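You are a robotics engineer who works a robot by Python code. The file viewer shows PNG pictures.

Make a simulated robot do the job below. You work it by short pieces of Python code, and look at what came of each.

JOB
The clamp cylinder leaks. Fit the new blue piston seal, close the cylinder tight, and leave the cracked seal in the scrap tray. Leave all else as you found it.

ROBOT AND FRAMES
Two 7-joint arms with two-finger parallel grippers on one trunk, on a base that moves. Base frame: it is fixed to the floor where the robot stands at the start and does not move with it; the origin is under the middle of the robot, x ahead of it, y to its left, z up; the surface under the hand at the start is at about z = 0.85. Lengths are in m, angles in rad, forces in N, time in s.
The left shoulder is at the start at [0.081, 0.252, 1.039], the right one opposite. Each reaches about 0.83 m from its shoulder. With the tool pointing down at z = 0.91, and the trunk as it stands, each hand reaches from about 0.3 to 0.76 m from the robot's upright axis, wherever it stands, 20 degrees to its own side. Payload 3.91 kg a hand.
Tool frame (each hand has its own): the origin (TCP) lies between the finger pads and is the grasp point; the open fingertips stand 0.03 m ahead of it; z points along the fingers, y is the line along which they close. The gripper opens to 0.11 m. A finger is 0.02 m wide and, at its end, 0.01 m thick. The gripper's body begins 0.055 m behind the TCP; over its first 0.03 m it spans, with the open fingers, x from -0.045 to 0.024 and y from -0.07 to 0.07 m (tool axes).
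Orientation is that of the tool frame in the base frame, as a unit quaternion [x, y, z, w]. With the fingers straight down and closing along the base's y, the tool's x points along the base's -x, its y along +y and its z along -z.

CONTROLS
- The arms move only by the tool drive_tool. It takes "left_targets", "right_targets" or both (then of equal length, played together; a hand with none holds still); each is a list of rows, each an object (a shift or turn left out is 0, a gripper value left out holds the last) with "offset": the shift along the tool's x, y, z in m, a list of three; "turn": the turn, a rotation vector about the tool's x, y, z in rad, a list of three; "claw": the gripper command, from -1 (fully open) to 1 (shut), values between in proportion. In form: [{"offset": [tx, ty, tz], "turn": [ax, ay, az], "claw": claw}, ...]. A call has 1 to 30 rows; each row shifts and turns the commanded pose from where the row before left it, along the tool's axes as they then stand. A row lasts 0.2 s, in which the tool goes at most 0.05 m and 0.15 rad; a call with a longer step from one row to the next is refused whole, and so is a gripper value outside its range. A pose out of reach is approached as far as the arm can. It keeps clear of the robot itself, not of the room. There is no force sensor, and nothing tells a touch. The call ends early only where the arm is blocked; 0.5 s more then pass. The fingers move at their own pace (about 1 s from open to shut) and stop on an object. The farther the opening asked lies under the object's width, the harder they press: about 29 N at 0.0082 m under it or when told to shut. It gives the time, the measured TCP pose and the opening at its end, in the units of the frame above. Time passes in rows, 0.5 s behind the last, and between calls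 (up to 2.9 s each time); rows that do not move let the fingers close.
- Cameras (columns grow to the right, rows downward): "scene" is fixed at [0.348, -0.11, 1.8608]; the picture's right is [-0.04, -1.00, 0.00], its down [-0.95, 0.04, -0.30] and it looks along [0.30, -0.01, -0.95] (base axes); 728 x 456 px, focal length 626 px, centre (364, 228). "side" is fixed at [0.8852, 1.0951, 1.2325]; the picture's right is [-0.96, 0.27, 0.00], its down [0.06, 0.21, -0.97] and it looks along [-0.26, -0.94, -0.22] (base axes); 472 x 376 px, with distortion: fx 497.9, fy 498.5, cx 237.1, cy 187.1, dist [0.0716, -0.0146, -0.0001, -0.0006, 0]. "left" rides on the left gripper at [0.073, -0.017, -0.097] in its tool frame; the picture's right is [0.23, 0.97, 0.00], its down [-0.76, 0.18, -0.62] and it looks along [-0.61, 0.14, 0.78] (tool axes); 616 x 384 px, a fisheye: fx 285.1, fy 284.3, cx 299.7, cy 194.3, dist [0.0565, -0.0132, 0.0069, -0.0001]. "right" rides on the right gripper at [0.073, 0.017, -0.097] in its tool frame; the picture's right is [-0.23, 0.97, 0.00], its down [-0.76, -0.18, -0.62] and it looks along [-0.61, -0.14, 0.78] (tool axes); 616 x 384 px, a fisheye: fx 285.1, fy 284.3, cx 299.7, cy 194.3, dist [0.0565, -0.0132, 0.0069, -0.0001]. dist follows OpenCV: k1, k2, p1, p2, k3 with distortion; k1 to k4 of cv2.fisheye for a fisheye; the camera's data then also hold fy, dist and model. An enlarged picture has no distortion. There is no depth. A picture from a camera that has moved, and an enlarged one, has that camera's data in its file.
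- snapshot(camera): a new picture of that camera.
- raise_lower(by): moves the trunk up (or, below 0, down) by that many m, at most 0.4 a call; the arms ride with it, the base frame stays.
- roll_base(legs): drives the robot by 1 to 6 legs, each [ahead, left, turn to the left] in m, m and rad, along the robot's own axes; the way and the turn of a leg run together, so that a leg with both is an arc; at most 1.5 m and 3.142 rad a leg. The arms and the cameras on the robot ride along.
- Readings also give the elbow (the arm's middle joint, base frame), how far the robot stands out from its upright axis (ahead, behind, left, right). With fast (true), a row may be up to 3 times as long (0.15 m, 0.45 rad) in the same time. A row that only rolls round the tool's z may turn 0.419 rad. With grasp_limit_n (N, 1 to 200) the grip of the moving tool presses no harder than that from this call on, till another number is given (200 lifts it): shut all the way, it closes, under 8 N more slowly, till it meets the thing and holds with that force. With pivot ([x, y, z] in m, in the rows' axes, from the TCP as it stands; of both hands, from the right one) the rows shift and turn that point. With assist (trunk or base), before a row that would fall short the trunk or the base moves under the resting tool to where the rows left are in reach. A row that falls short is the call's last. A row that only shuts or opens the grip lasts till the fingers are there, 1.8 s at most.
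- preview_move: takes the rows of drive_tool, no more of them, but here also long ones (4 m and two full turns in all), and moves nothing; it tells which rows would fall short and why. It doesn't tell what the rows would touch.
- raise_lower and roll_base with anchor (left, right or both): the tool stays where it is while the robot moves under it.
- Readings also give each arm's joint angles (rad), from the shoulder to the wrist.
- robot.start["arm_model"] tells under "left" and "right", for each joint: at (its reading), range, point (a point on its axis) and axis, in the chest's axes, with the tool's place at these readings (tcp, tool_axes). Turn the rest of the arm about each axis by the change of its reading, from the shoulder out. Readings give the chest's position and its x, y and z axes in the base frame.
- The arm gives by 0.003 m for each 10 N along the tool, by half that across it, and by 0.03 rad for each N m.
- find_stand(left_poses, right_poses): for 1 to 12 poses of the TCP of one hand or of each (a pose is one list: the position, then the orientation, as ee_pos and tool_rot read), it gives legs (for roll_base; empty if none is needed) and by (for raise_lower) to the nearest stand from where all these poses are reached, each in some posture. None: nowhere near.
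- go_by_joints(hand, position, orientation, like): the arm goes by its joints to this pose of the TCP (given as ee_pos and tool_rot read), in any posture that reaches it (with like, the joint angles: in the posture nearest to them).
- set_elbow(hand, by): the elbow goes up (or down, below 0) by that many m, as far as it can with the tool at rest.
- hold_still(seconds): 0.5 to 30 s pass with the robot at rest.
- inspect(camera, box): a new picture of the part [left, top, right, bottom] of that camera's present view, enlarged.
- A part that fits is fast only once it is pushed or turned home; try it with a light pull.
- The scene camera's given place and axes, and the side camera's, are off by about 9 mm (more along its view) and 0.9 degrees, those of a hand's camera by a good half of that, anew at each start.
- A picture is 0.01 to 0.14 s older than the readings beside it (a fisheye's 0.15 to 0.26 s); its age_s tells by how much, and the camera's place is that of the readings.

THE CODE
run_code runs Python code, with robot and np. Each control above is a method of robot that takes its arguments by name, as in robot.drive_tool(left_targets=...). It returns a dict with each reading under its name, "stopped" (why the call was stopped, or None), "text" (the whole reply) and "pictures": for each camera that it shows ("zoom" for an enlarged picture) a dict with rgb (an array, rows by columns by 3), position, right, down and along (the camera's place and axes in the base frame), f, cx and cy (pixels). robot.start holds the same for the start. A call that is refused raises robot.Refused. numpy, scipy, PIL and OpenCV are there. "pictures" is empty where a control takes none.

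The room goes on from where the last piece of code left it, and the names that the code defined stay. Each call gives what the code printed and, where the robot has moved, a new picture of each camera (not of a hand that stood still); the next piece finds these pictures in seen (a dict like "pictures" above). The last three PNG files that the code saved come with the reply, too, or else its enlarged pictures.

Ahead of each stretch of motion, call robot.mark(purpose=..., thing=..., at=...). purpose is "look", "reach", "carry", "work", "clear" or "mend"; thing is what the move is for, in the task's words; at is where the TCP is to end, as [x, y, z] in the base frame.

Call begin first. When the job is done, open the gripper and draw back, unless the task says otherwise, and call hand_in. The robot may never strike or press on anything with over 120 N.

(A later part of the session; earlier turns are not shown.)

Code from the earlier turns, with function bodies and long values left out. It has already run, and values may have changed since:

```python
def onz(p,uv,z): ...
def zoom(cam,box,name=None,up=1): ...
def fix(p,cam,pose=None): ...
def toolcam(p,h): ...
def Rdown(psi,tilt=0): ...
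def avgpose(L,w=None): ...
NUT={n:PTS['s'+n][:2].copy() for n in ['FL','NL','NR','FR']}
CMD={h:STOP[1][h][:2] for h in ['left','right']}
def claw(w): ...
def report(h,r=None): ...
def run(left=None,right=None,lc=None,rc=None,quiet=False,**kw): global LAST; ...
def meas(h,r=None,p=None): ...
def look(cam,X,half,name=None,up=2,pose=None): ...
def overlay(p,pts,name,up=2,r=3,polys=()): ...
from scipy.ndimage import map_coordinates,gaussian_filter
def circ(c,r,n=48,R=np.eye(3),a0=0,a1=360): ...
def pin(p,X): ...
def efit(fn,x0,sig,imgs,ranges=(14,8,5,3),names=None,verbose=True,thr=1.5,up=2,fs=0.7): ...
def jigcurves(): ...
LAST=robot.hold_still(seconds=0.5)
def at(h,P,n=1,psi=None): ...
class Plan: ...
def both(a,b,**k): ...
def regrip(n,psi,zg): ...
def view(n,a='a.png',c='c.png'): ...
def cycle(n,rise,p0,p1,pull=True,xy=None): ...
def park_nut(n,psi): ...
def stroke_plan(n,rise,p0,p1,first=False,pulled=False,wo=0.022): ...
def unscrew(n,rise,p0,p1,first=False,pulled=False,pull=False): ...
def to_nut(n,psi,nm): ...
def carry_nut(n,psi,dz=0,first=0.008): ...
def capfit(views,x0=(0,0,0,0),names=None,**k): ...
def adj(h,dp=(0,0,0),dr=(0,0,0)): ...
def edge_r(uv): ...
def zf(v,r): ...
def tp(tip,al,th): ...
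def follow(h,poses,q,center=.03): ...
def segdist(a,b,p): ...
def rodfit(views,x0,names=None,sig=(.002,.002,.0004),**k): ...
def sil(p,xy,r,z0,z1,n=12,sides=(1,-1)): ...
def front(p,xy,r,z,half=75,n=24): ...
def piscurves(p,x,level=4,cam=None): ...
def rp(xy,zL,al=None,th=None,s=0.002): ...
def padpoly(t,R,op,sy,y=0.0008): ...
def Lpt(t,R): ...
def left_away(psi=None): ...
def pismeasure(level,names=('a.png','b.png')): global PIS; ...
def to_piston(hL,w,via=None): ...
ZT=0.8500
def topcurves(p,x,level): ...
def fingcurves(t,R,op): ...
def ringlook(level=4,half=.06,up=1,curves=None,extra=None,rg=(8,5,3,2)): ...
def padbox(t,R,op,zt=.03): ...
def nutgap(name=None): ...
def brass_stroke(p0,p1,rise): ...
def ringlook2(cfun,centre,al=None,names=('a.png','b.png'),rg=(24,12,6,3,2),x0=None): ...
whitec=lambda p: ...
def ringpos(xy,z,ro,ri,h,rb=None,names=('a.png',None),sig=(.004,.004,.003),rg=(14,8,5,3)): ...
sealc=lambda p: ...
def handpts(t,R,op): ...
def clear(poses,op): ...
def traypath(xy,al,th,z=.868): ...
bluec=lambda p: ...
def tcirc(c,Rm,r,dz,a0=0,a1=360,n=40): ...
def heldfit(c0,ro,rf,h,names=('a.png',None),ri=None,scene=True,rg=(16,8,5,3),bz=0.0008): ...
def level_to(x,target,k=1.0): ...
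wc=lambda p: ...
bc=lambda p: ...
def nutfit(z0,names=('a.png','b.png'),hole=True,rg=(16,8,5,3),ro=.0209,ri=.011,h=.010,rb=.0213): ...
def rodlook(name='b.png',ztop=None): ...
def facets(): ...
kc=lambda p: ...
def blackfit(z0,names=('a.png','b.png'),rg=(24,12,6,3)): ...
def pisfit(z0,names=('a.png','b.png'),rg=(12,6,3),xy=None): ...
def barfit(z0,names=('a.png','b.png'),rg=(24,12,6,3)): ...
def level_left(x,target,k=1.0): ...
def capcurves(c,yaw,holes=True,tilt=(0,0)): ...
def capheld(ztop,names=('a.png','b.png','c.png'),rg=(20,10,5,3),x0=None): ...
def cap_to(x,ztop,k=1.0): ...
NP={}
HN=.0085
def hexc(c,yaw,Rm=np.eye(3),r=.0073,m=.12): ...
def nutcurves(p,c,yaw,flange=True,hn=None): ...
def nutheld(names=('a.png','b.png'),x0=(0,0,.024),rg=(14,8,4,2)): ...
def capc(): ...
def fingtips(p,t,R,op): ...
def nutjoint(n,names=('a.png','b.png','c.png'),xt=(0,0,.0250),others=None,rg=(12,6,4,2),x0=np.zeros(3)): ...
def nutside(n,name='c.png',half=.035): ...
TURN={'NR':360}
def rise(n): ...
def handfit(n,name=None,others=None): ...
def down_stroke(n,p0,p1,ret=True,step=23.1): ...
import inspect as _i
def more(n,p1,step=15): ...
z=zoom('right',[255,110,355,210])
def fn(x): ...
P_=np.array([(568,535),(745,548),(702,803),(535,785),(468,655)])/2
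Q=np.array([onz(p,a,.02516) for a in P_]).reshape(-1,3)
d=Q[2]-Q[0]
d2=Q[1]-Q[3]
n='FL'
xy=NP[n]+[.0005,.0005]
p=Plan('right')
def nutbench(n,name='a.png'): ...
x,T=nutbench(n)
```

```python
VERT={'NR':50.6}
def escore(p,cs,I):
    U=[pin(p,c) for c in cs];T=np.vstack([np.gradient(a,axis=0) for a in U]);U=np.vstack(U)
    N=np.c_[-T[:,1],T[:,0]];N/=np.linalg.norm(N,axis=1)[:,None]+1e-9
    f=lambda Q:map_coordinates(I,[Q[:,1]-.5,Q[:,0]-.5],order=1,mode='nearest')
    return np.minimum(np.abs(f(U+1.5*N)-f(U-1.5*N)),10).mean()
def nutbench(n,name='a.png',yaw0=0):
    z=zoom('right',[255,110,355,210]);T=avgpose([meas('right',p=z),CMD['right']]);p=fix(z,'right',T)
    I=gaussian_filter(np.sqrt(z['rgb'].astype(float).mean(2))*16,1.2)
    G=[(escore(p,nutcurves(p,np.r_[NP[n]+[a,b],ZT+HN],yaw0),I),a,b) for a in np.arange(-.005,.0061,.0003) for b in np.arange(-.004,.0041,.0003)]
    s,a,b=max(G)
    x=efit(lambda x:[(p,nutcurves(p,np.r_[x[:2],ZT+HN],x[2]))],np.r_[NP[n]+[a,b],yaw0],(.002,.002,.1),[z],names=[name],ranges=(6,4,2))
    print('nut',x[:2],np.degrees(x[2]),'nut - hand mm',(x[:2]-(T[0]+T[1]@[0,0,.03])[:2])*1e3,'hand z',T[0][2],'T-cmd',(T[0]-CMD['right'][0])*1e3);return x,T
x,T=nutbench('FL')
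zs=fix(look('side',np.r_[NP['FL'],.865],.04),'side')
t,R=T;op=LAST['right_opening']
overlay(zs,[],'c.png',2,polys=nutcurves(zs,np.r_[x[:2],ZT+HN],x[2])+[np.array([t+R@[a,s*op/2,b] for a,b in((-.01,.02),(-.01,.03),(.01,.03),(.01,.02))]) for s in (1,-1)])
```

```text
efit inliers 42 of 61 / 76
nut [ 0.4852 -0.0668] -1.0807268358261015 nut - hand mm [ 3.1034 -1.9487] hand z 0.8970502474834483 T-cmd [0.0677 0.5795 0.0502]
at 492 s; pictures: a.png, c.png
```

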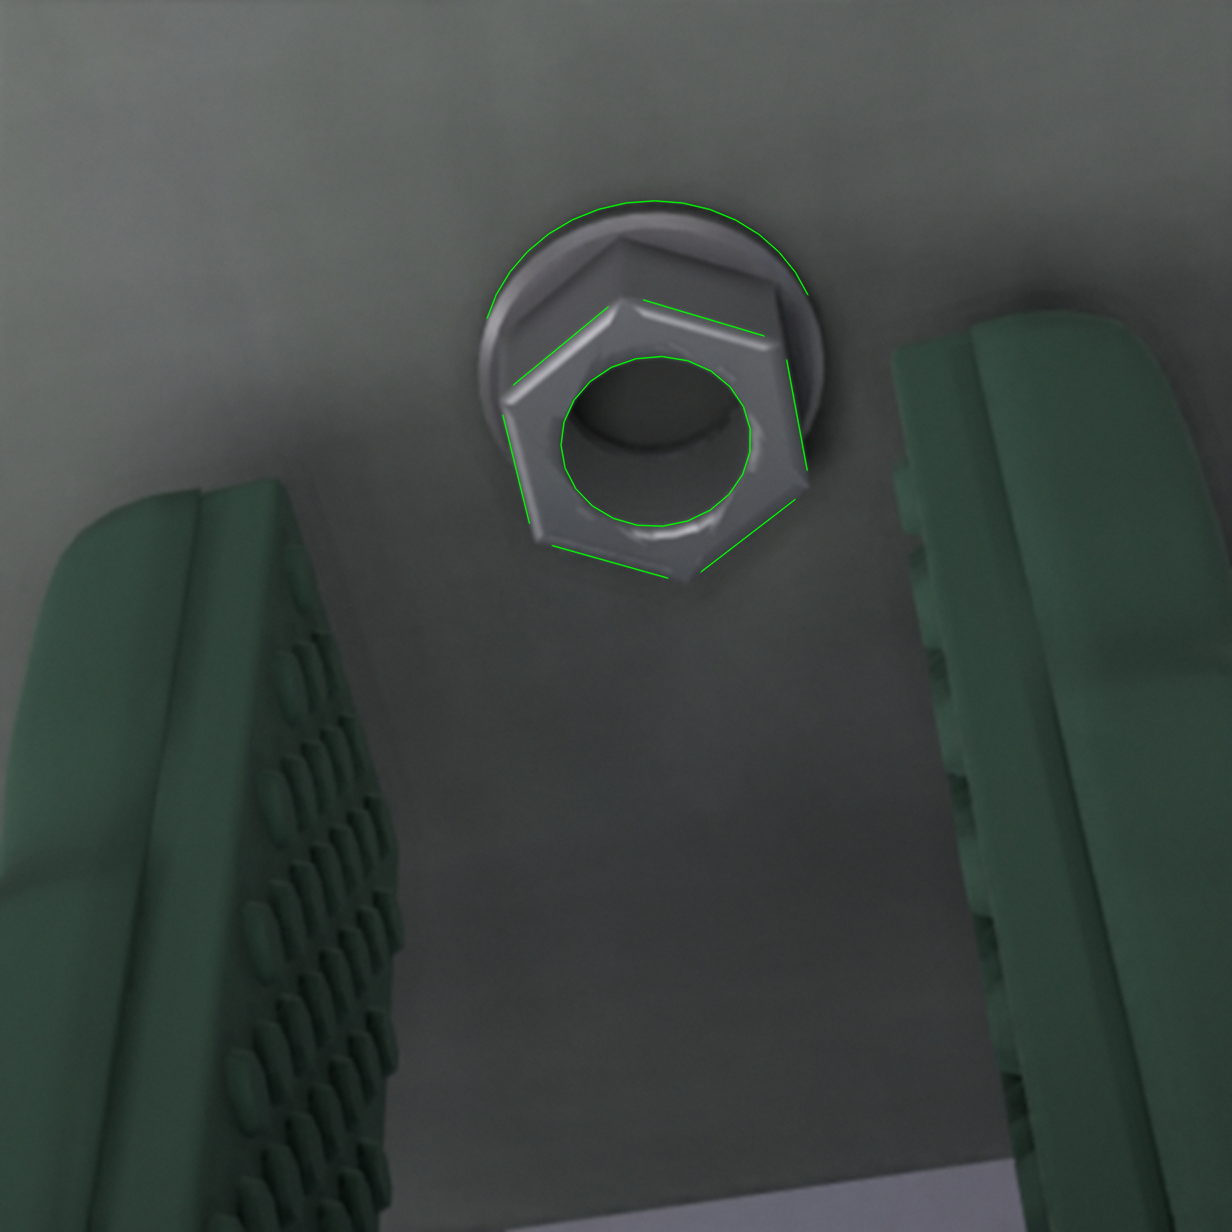

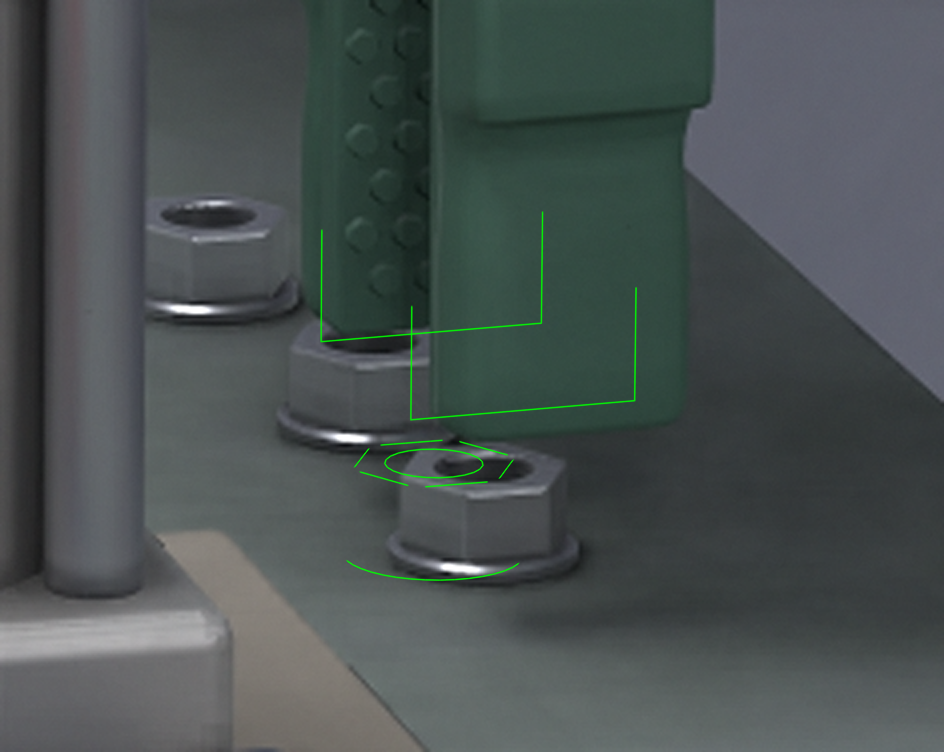

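```python
print(LAST['text'])
zs=fix(look('side',np.r_[NP['FL'],.872],.025),'side')
overlay(zs,[],'c.png',2,polys=nutcurves(zs,np.r_[NP['FL'],ZT+HN],0)+[np.array([t+R@[a,s*op/2,b] for a,b in((-.01,.0),(-.01,.03),(.01,.03),(.01,.0))]) for s in (1,-1)])
z1=zoom('right',[60,0,480,200]);p1=fix(z1,'right',T)
overlay(p1,[],'a.png',2,polys=jigcurves()+sum([nutcurves(p1,np.r_[NP[k],ZT+HN],0) for k in('FL','NL','FR')],[]))
```

```text
time_s: 492.5
left_ee_pos: [0.5004, 0.316, 1.0382]
left_tool_rot: [0.178, 0.984, -0.003, -0.005]
left_opening: 0.0123
left_joint angles: [2.026, 1.234, -1.688, 2.222, -1.504, 1.564, -2.51]
left_elbow: [0.3084, 0.5575, 1.2314]
right_ee_pos: [0.4826, -0.0647, 0.897]
right_tool_rot: [1.0, -0.001, -0.003, 0.0]
right_opening: 0.0242
right_joint angles: [1.737, 0.424, -1.833, 2.042, 1.312, -1.347, -1.478]
right_elbow: [0.478, -0.3652, 1.1603]
right joints allow a turn about the tool's z of: [4.712, -1.571]
trunk travel left (down, up): [-0.469, 0.046]
robot x, y, heading: [0.1316, -0.0008, -0.009]
stands out: [0.45, 0.28, 0.624, 0.428]
chest position: [0.1512, 0.0009, 1.2199]
chest axes: [[0.954, -0.0032, -0.2998], [0.0033, 1.0, 0.0], [0.2998, -0.001, 0.954]]
at 492 s; pictures: c.png, a.png
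```

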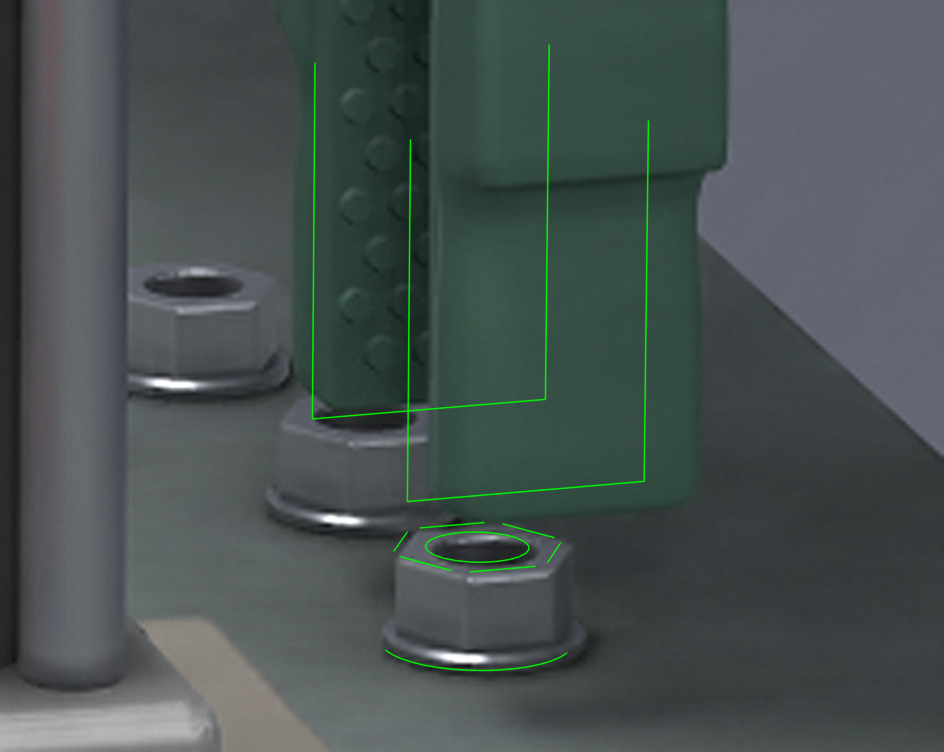

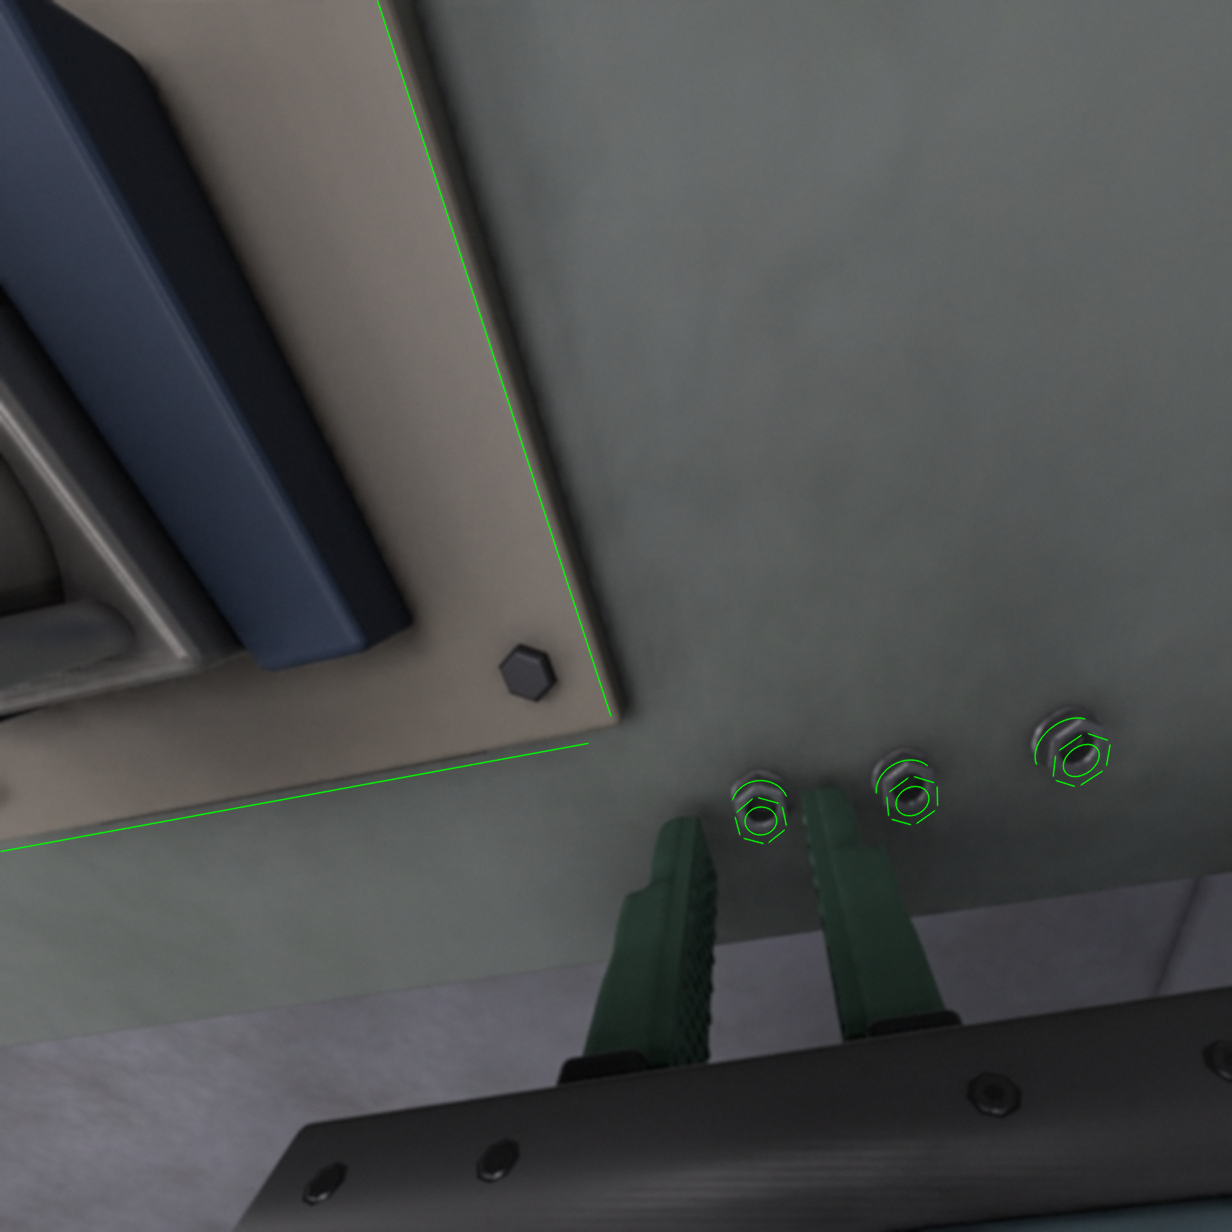

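```python
r=robot.snapshot(camera='right');print({k:v for k,v in r['pictures']['right'].items() if k!='rgb'},r['text'][:300])
LAST=robot.hold_still(seconds=.5);report('right')
x,T=nutbench('FL')
```

```text
{'position': array([ 0.5554, -0.0817,  0.9938]), 'right': array([-0.2314, -0.9728,  0.0001]), 'down': array([-0.7579,  0.1803,  0.627 ]), 'along': array([-0.61  ,  0.145 , -0.7789]), 'f': 285.1, 'cx': 299.7, 'cy': 194.3, 'fy': 284.3, 'dist': array([ 0.0565, -0.0132,  0.0069, -0.0001]), 'model': 'fisheye', 'age_s': 0.207} taken
right t=493.0 cmd=[ 0.4821 -0.0654  0.897 ] err_mm=[0.0387 0.9168 0.1563] rot_mrad=[ 0.2  5.7 -2.5] open=0.0242 q=[ 1.737  0.424 -1.833  2.042  1.312 -1.347 -1.477] stopped=None
efit inliers 42 of 57 / 76
nut [ 0.4827 -0.0665] -0.5462296409439037 nut - hand mm [ 0.7081 -1.6677] hand z 0.8971198552525315 T-cmd [-0.0625  0.5534  0.1199]
at 493 s; pictures: scene, side, a.png
```

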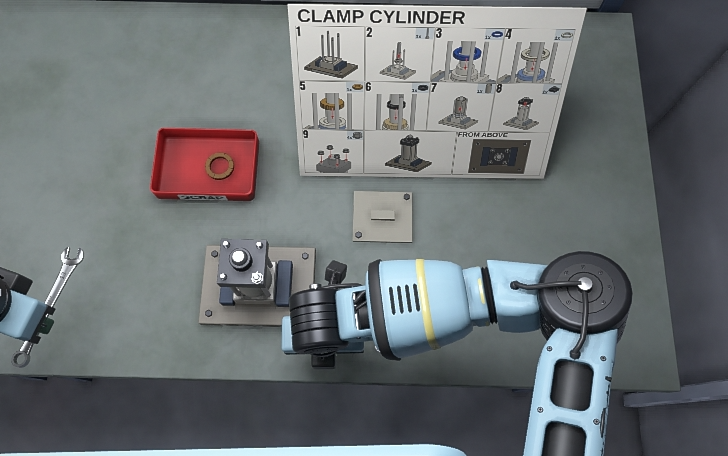

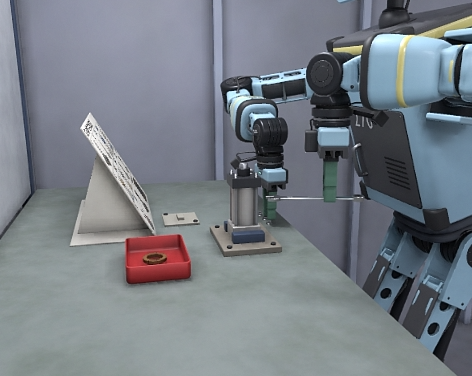

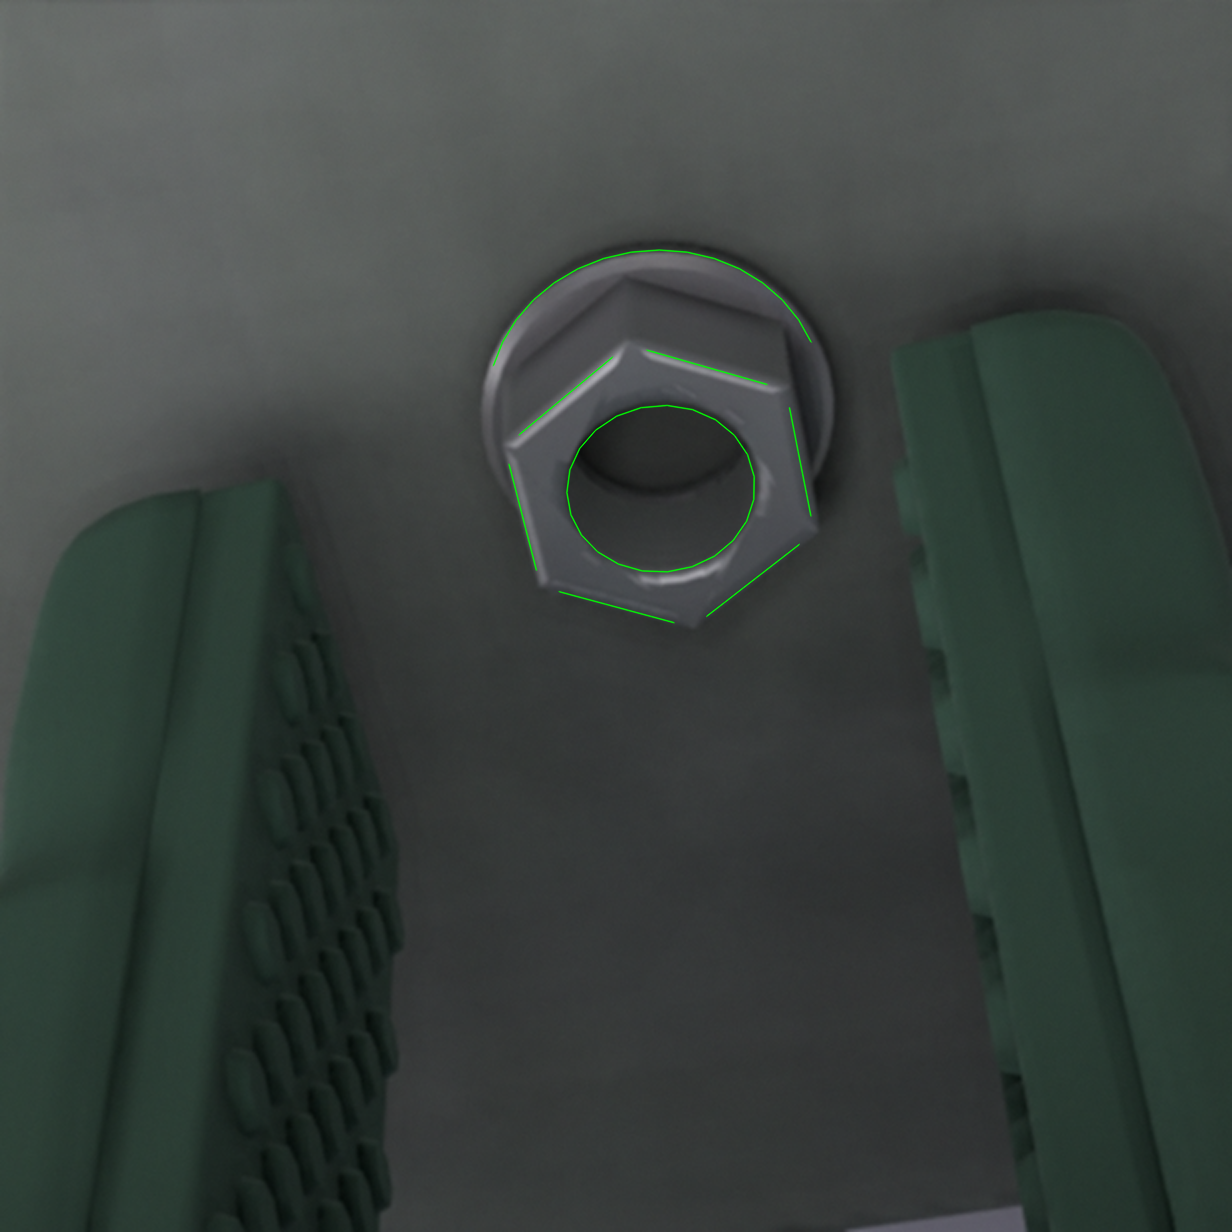

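```python
n='FL';xy=CMD['right'][0][:2]+[.0004,-.0015]
robot.mark(purpose='reach',thing='cap nut',at=[*xy,.8826])
p=Plan('right');p.to([*xy,.8826],n=2).grip(1);p.go()
assert .011<LAST['right_opening']<.0135
robot.mark(purpose='carry',thing='cap nut',at=[*NUT[n],1.043])
p=Plan('right');p.up(.02,n=1).yaw_to([.50,-.06,1.03],205).yaw_to([.53,-.02,1.085],220).yaw_to([*NUT[n],1.075],245).to([*NUT[n],1.053],n=2).wait(3);p.go()
cw,ct,T=nutjoint(n,xt=(0,0,.0245),others=['NL','FR'])
```

```text
right t=494.1 cmd=[ 0.4825 -0.0669  0.8826] err_mm=[-0.5012 -0.4606 -0.1108] rot_mrad=[-0.4 -3.8 -4.3] open=0.0124 q=[ 1.712  0.426 -1.854  2.03   1.272 -1.332 -1.477] stopped=None
right t=497.4 cmd=[0.6063 0.0697 1.053 ] err_mm=[-0.3677 -1.16   -0.2257] rot_mrad=[ 3.4  1.9 -1.2] open=0.0124 q=[ 1.965 -0.005 -1.593  1.321  1.662 -1.567 -2.953] stopped=None
efit inliers 85 of 112 / 210
nut in tool [ 0.1058 -0.0876 24.1176] nut bottom - stud top mm [-0.642   0.2653  4.3367] hand-cmd [-0.5259  0.0728 -0.1247] [1.8291 2.4926 0.5791]
at 497 s; pictures: scene, right, side, a.png, c.png, b.png
```

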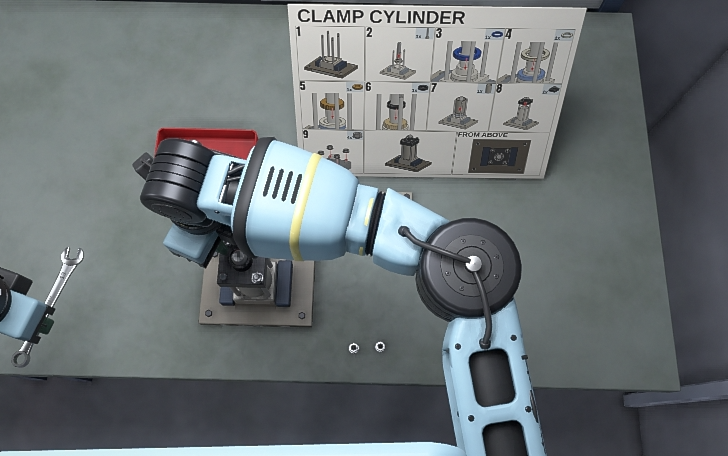

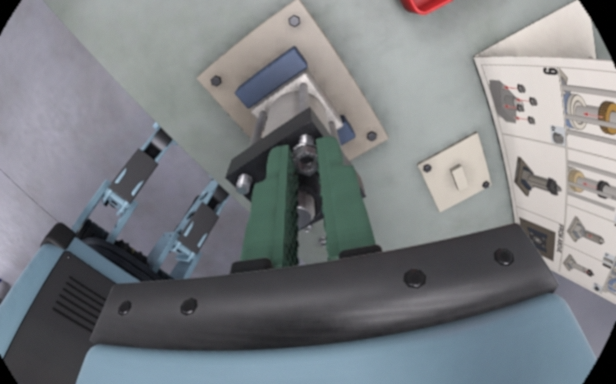

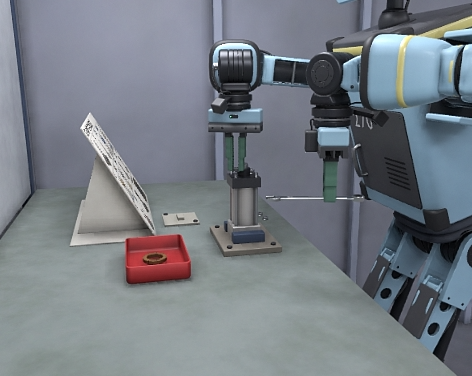

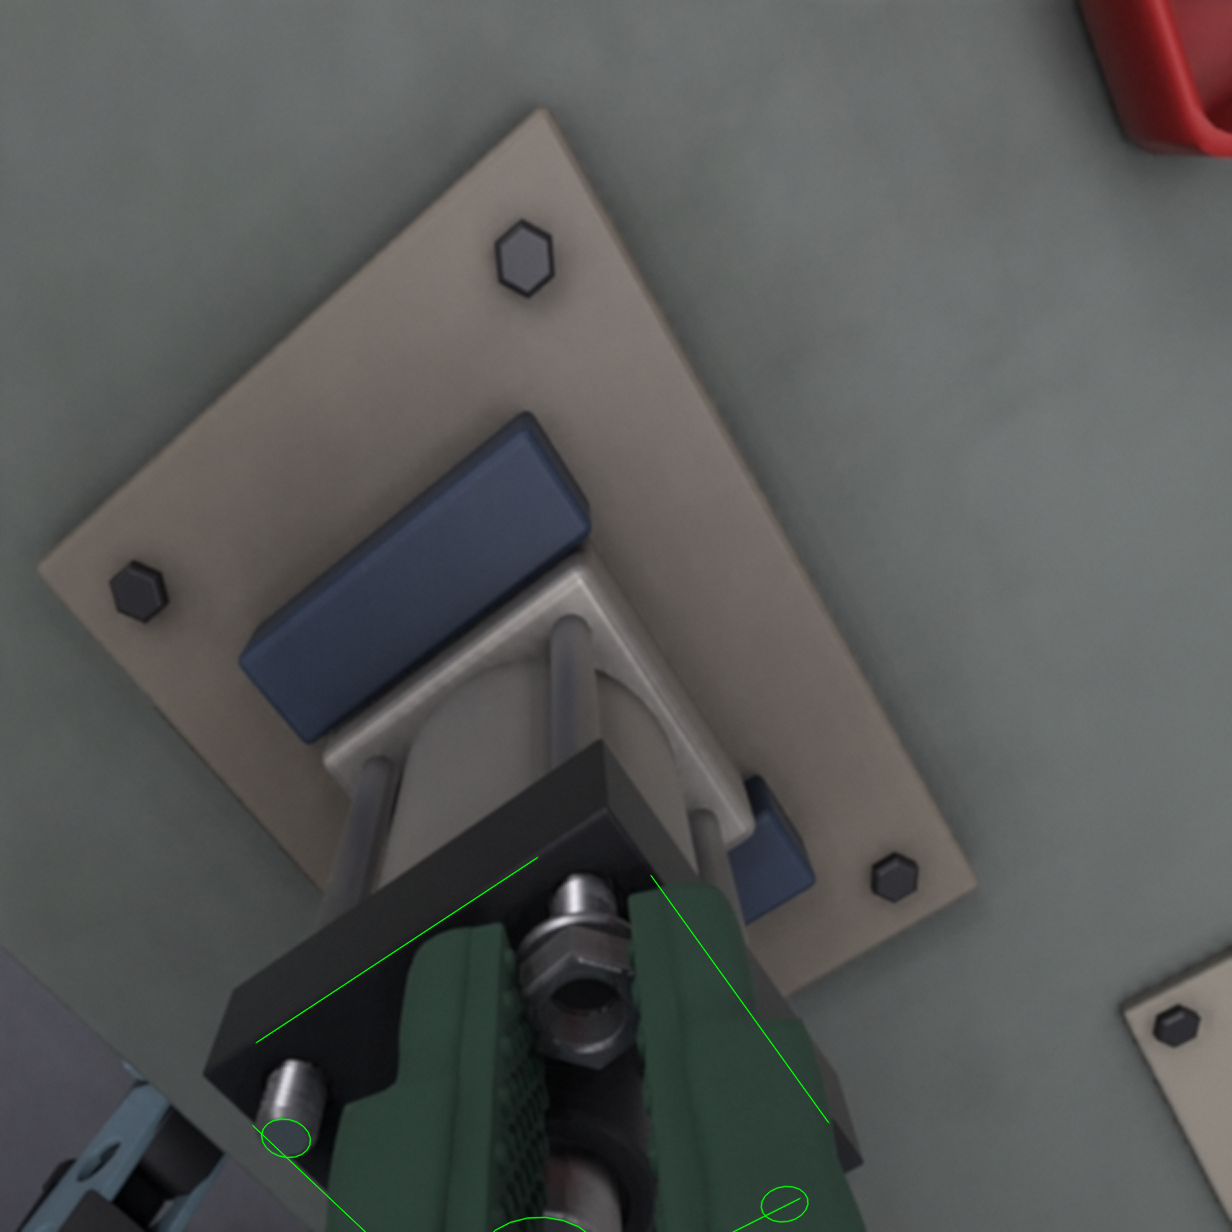

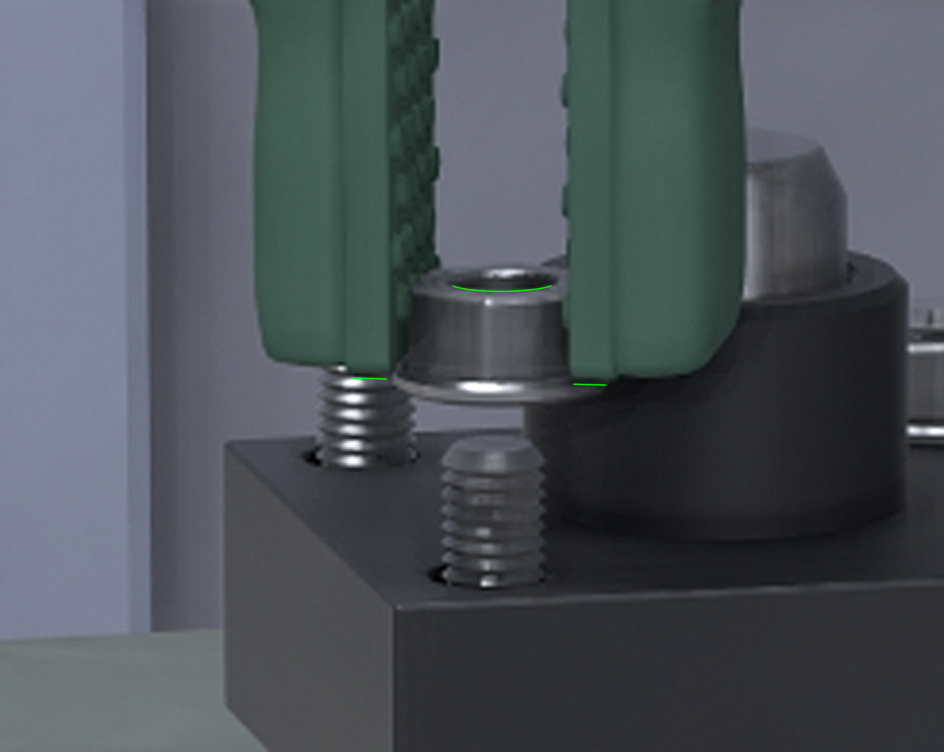

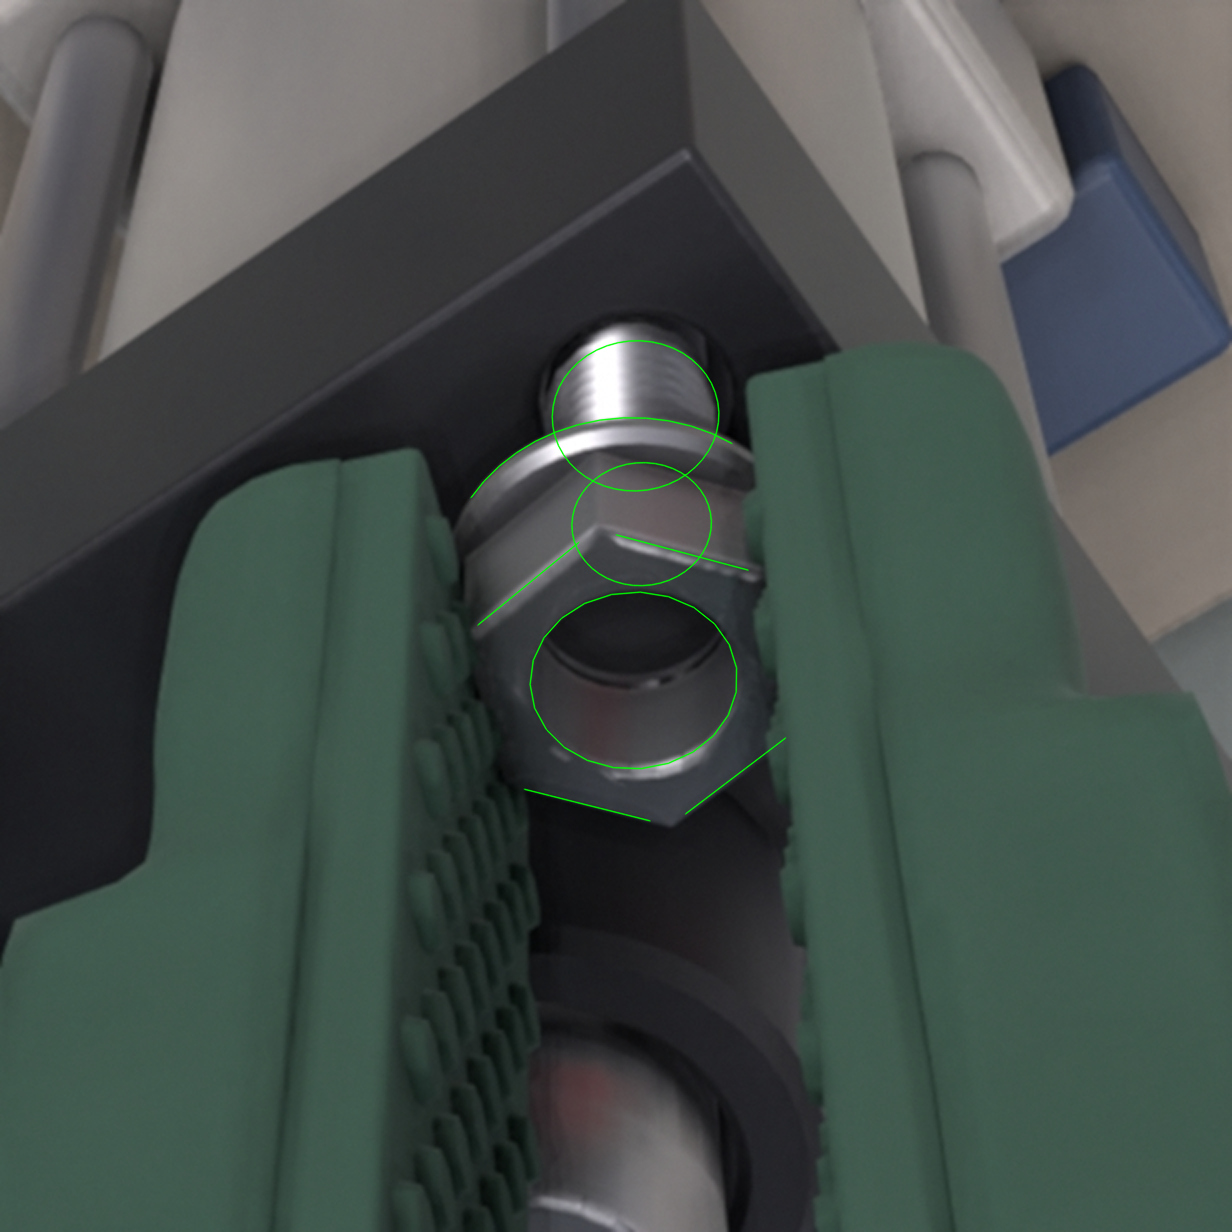

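```python
adj('right',(-.6,-.1,0))
p=Plan('right');p.to([*NUT[n],1.0502],n=1).wait().to([*NUT[n],1.0424],n=3).wait(2);p.go()
cw,ct,T=nutjoint(n,xt=ct,others=['NL','FR'],names=(None,'b.png','c.png'));print('above cap',cw[2]-1.0057)
```

```text
right t=498.9 cmd=[0.6063 0.0697 1.0424] err_mm=[1.6546 0.7241 1.6544] rot_mrad=[ 3.6  1.9 -1.1] open=0.0124 q=[ 1.948 -0.007 -1.6    1.318  1.648 -1.555 -2.955] stopped=None
efit inliers 76 of 91 / 210
nut in tool [ 0.5324  0.0829 23.6665] nut bottom - stud top mm [-0.0894  0.5629 -5.2897] hand-cmd [-0.3112  0.046   0.3979] [ 2.1621  2.4404 -0.2623]
above cap 0.0049318348800067024
at 499 s; pictures: scene, right, side, c.png, b.png
```

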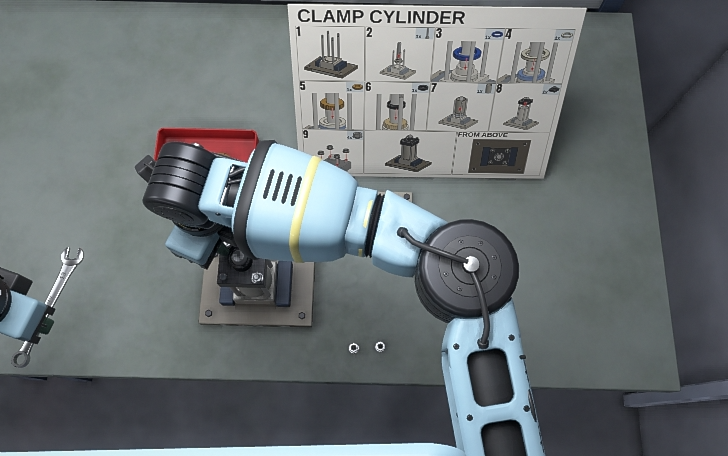

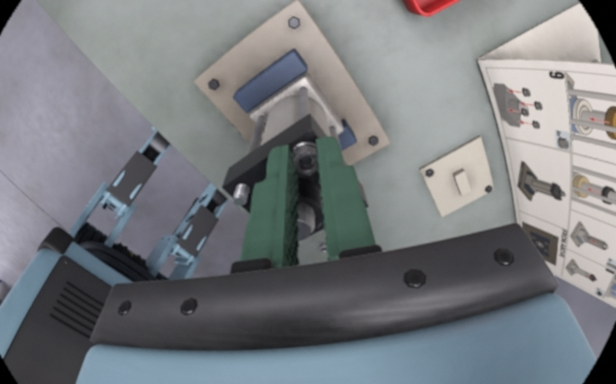

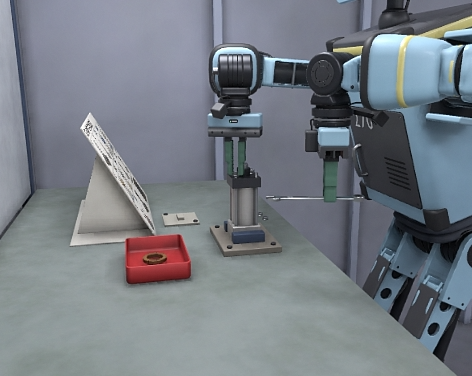

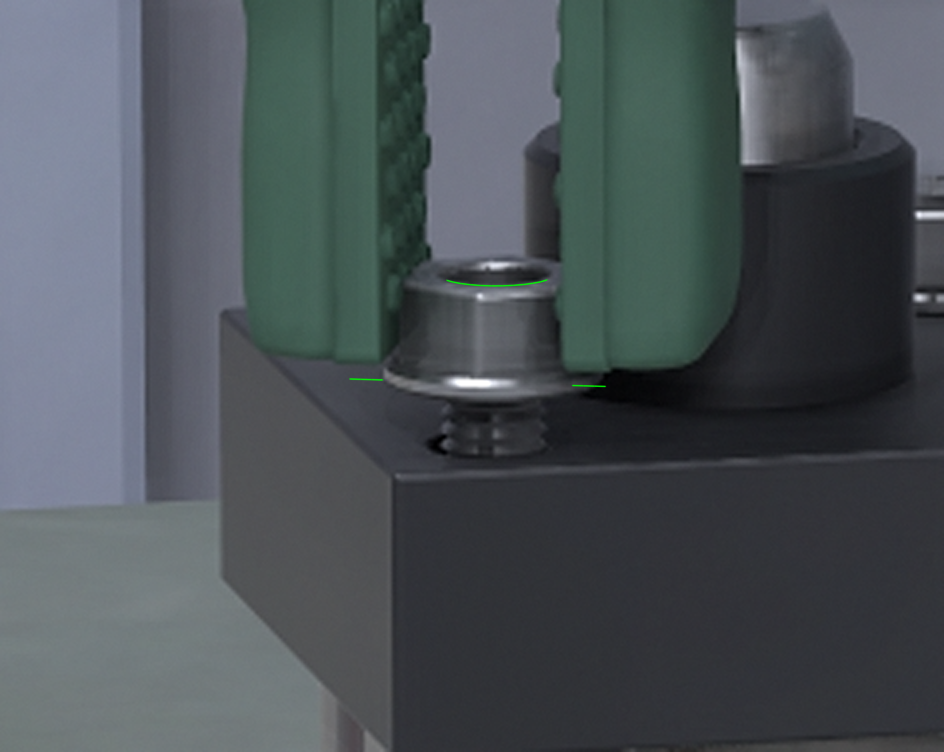

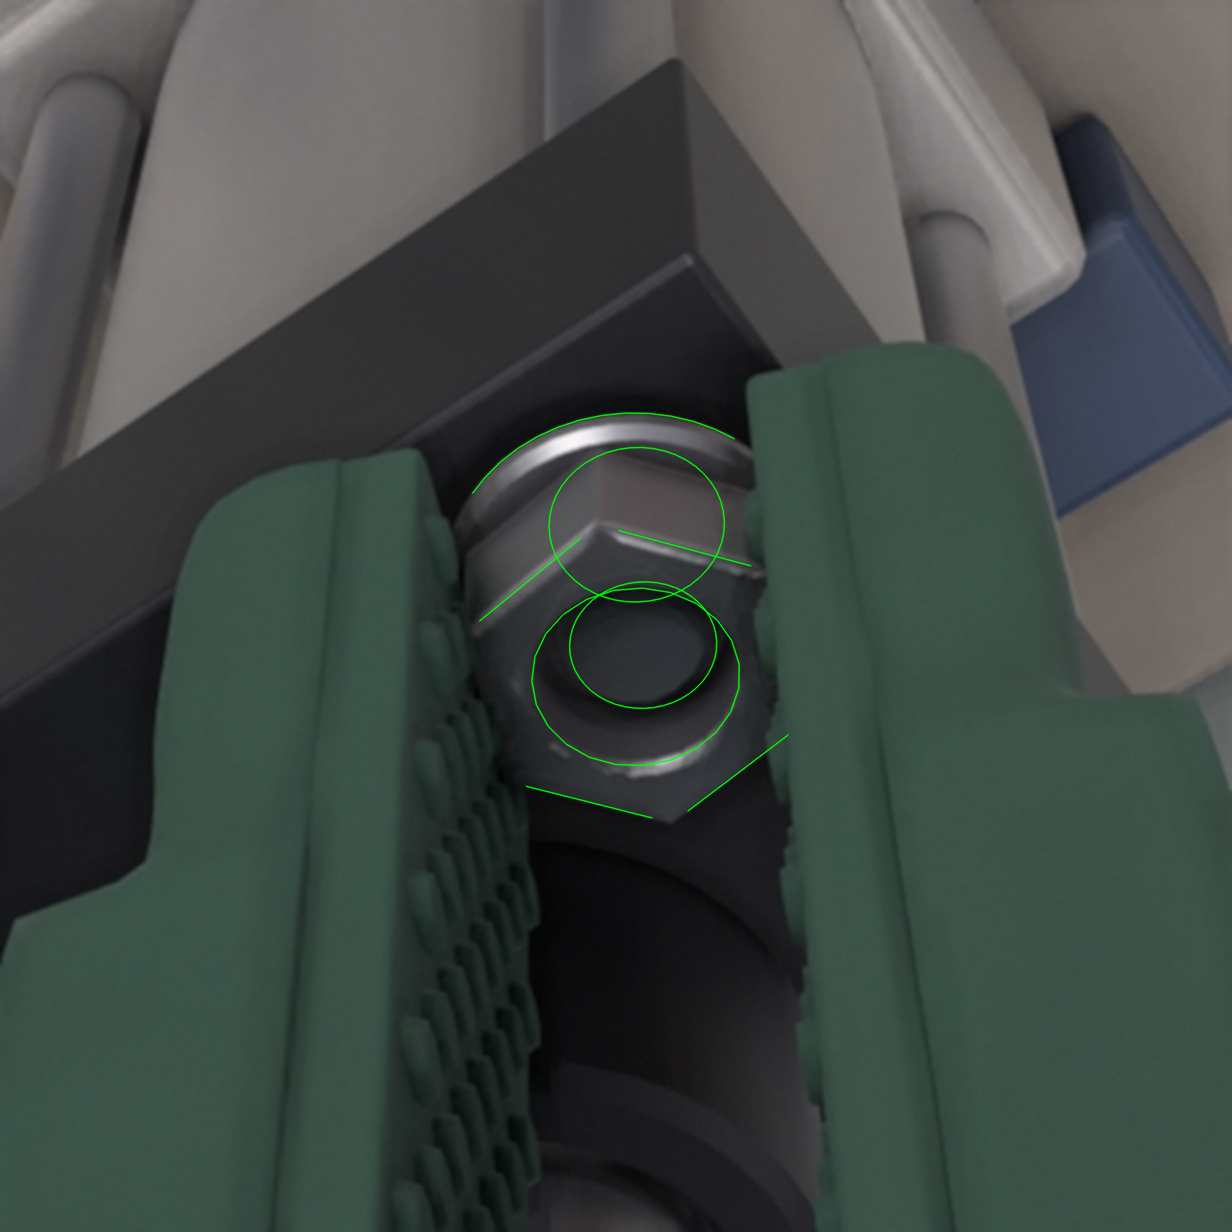

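```python
robot.mark(purpose='work',thing='cap nut',at=[*NUT[n],1.042])
TURN[n]=0;more(n,-55,23.1)
zs=nutside(n,half=.025)
```

```text
FL 300 psi -55 err [ 1.1326 -1.566  -0.5399] yaw err -7.8 0.0124 q7 2.257
at 502 s; pictures: scene, right, side, c.png
```

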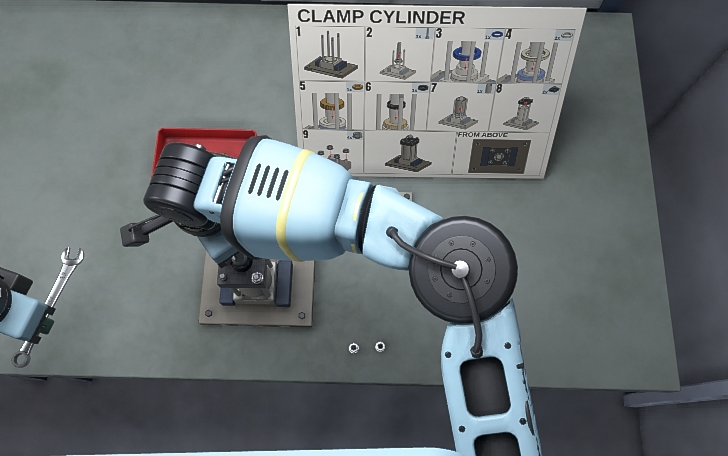

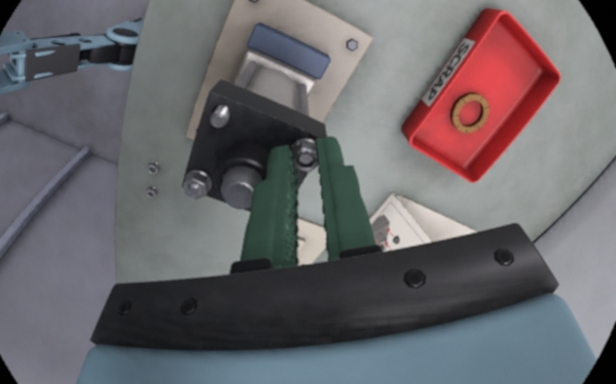

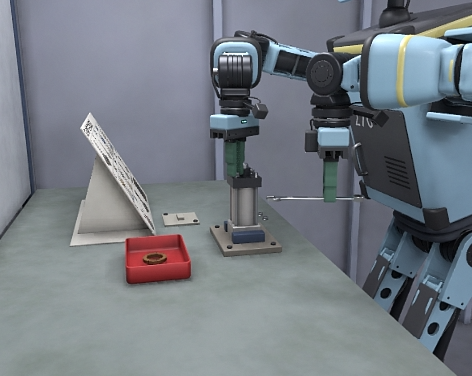

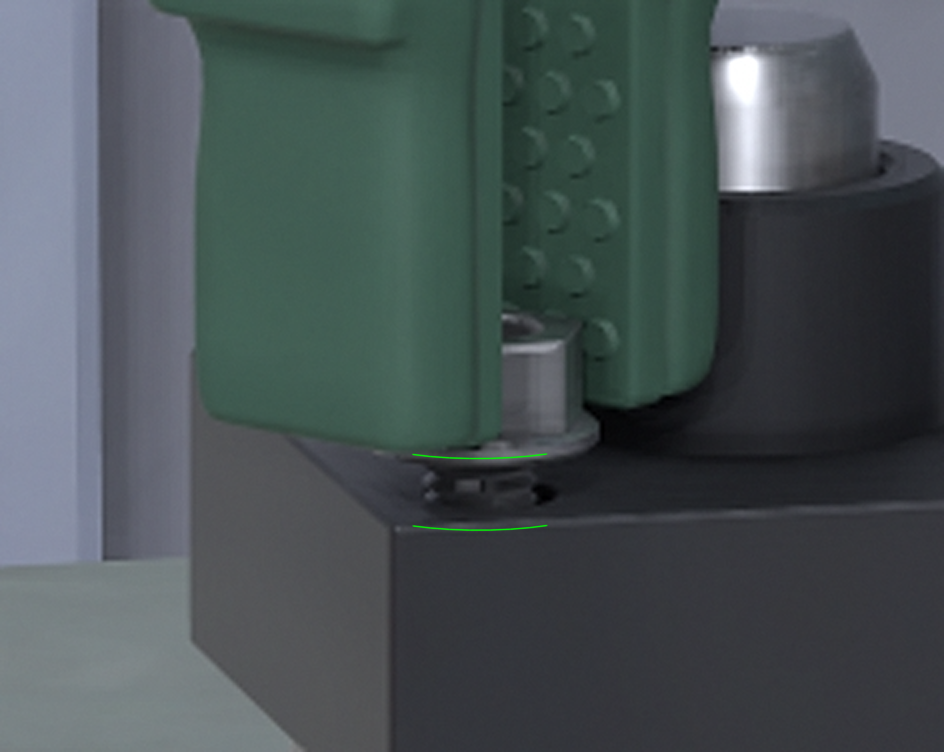

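```python
LAST=robot.hold_still(seconds=.5)
d=handfit(n,'a.png')
```

```text
tip-cmd mm [ 1.2581 -1.5466 -0.5694] rot [ 0.7977 -2.9186 -4.7824] reading [ 1.1147 -1.6739 -0.5387]
at 502 s; pictures: scene, side, a.png
```

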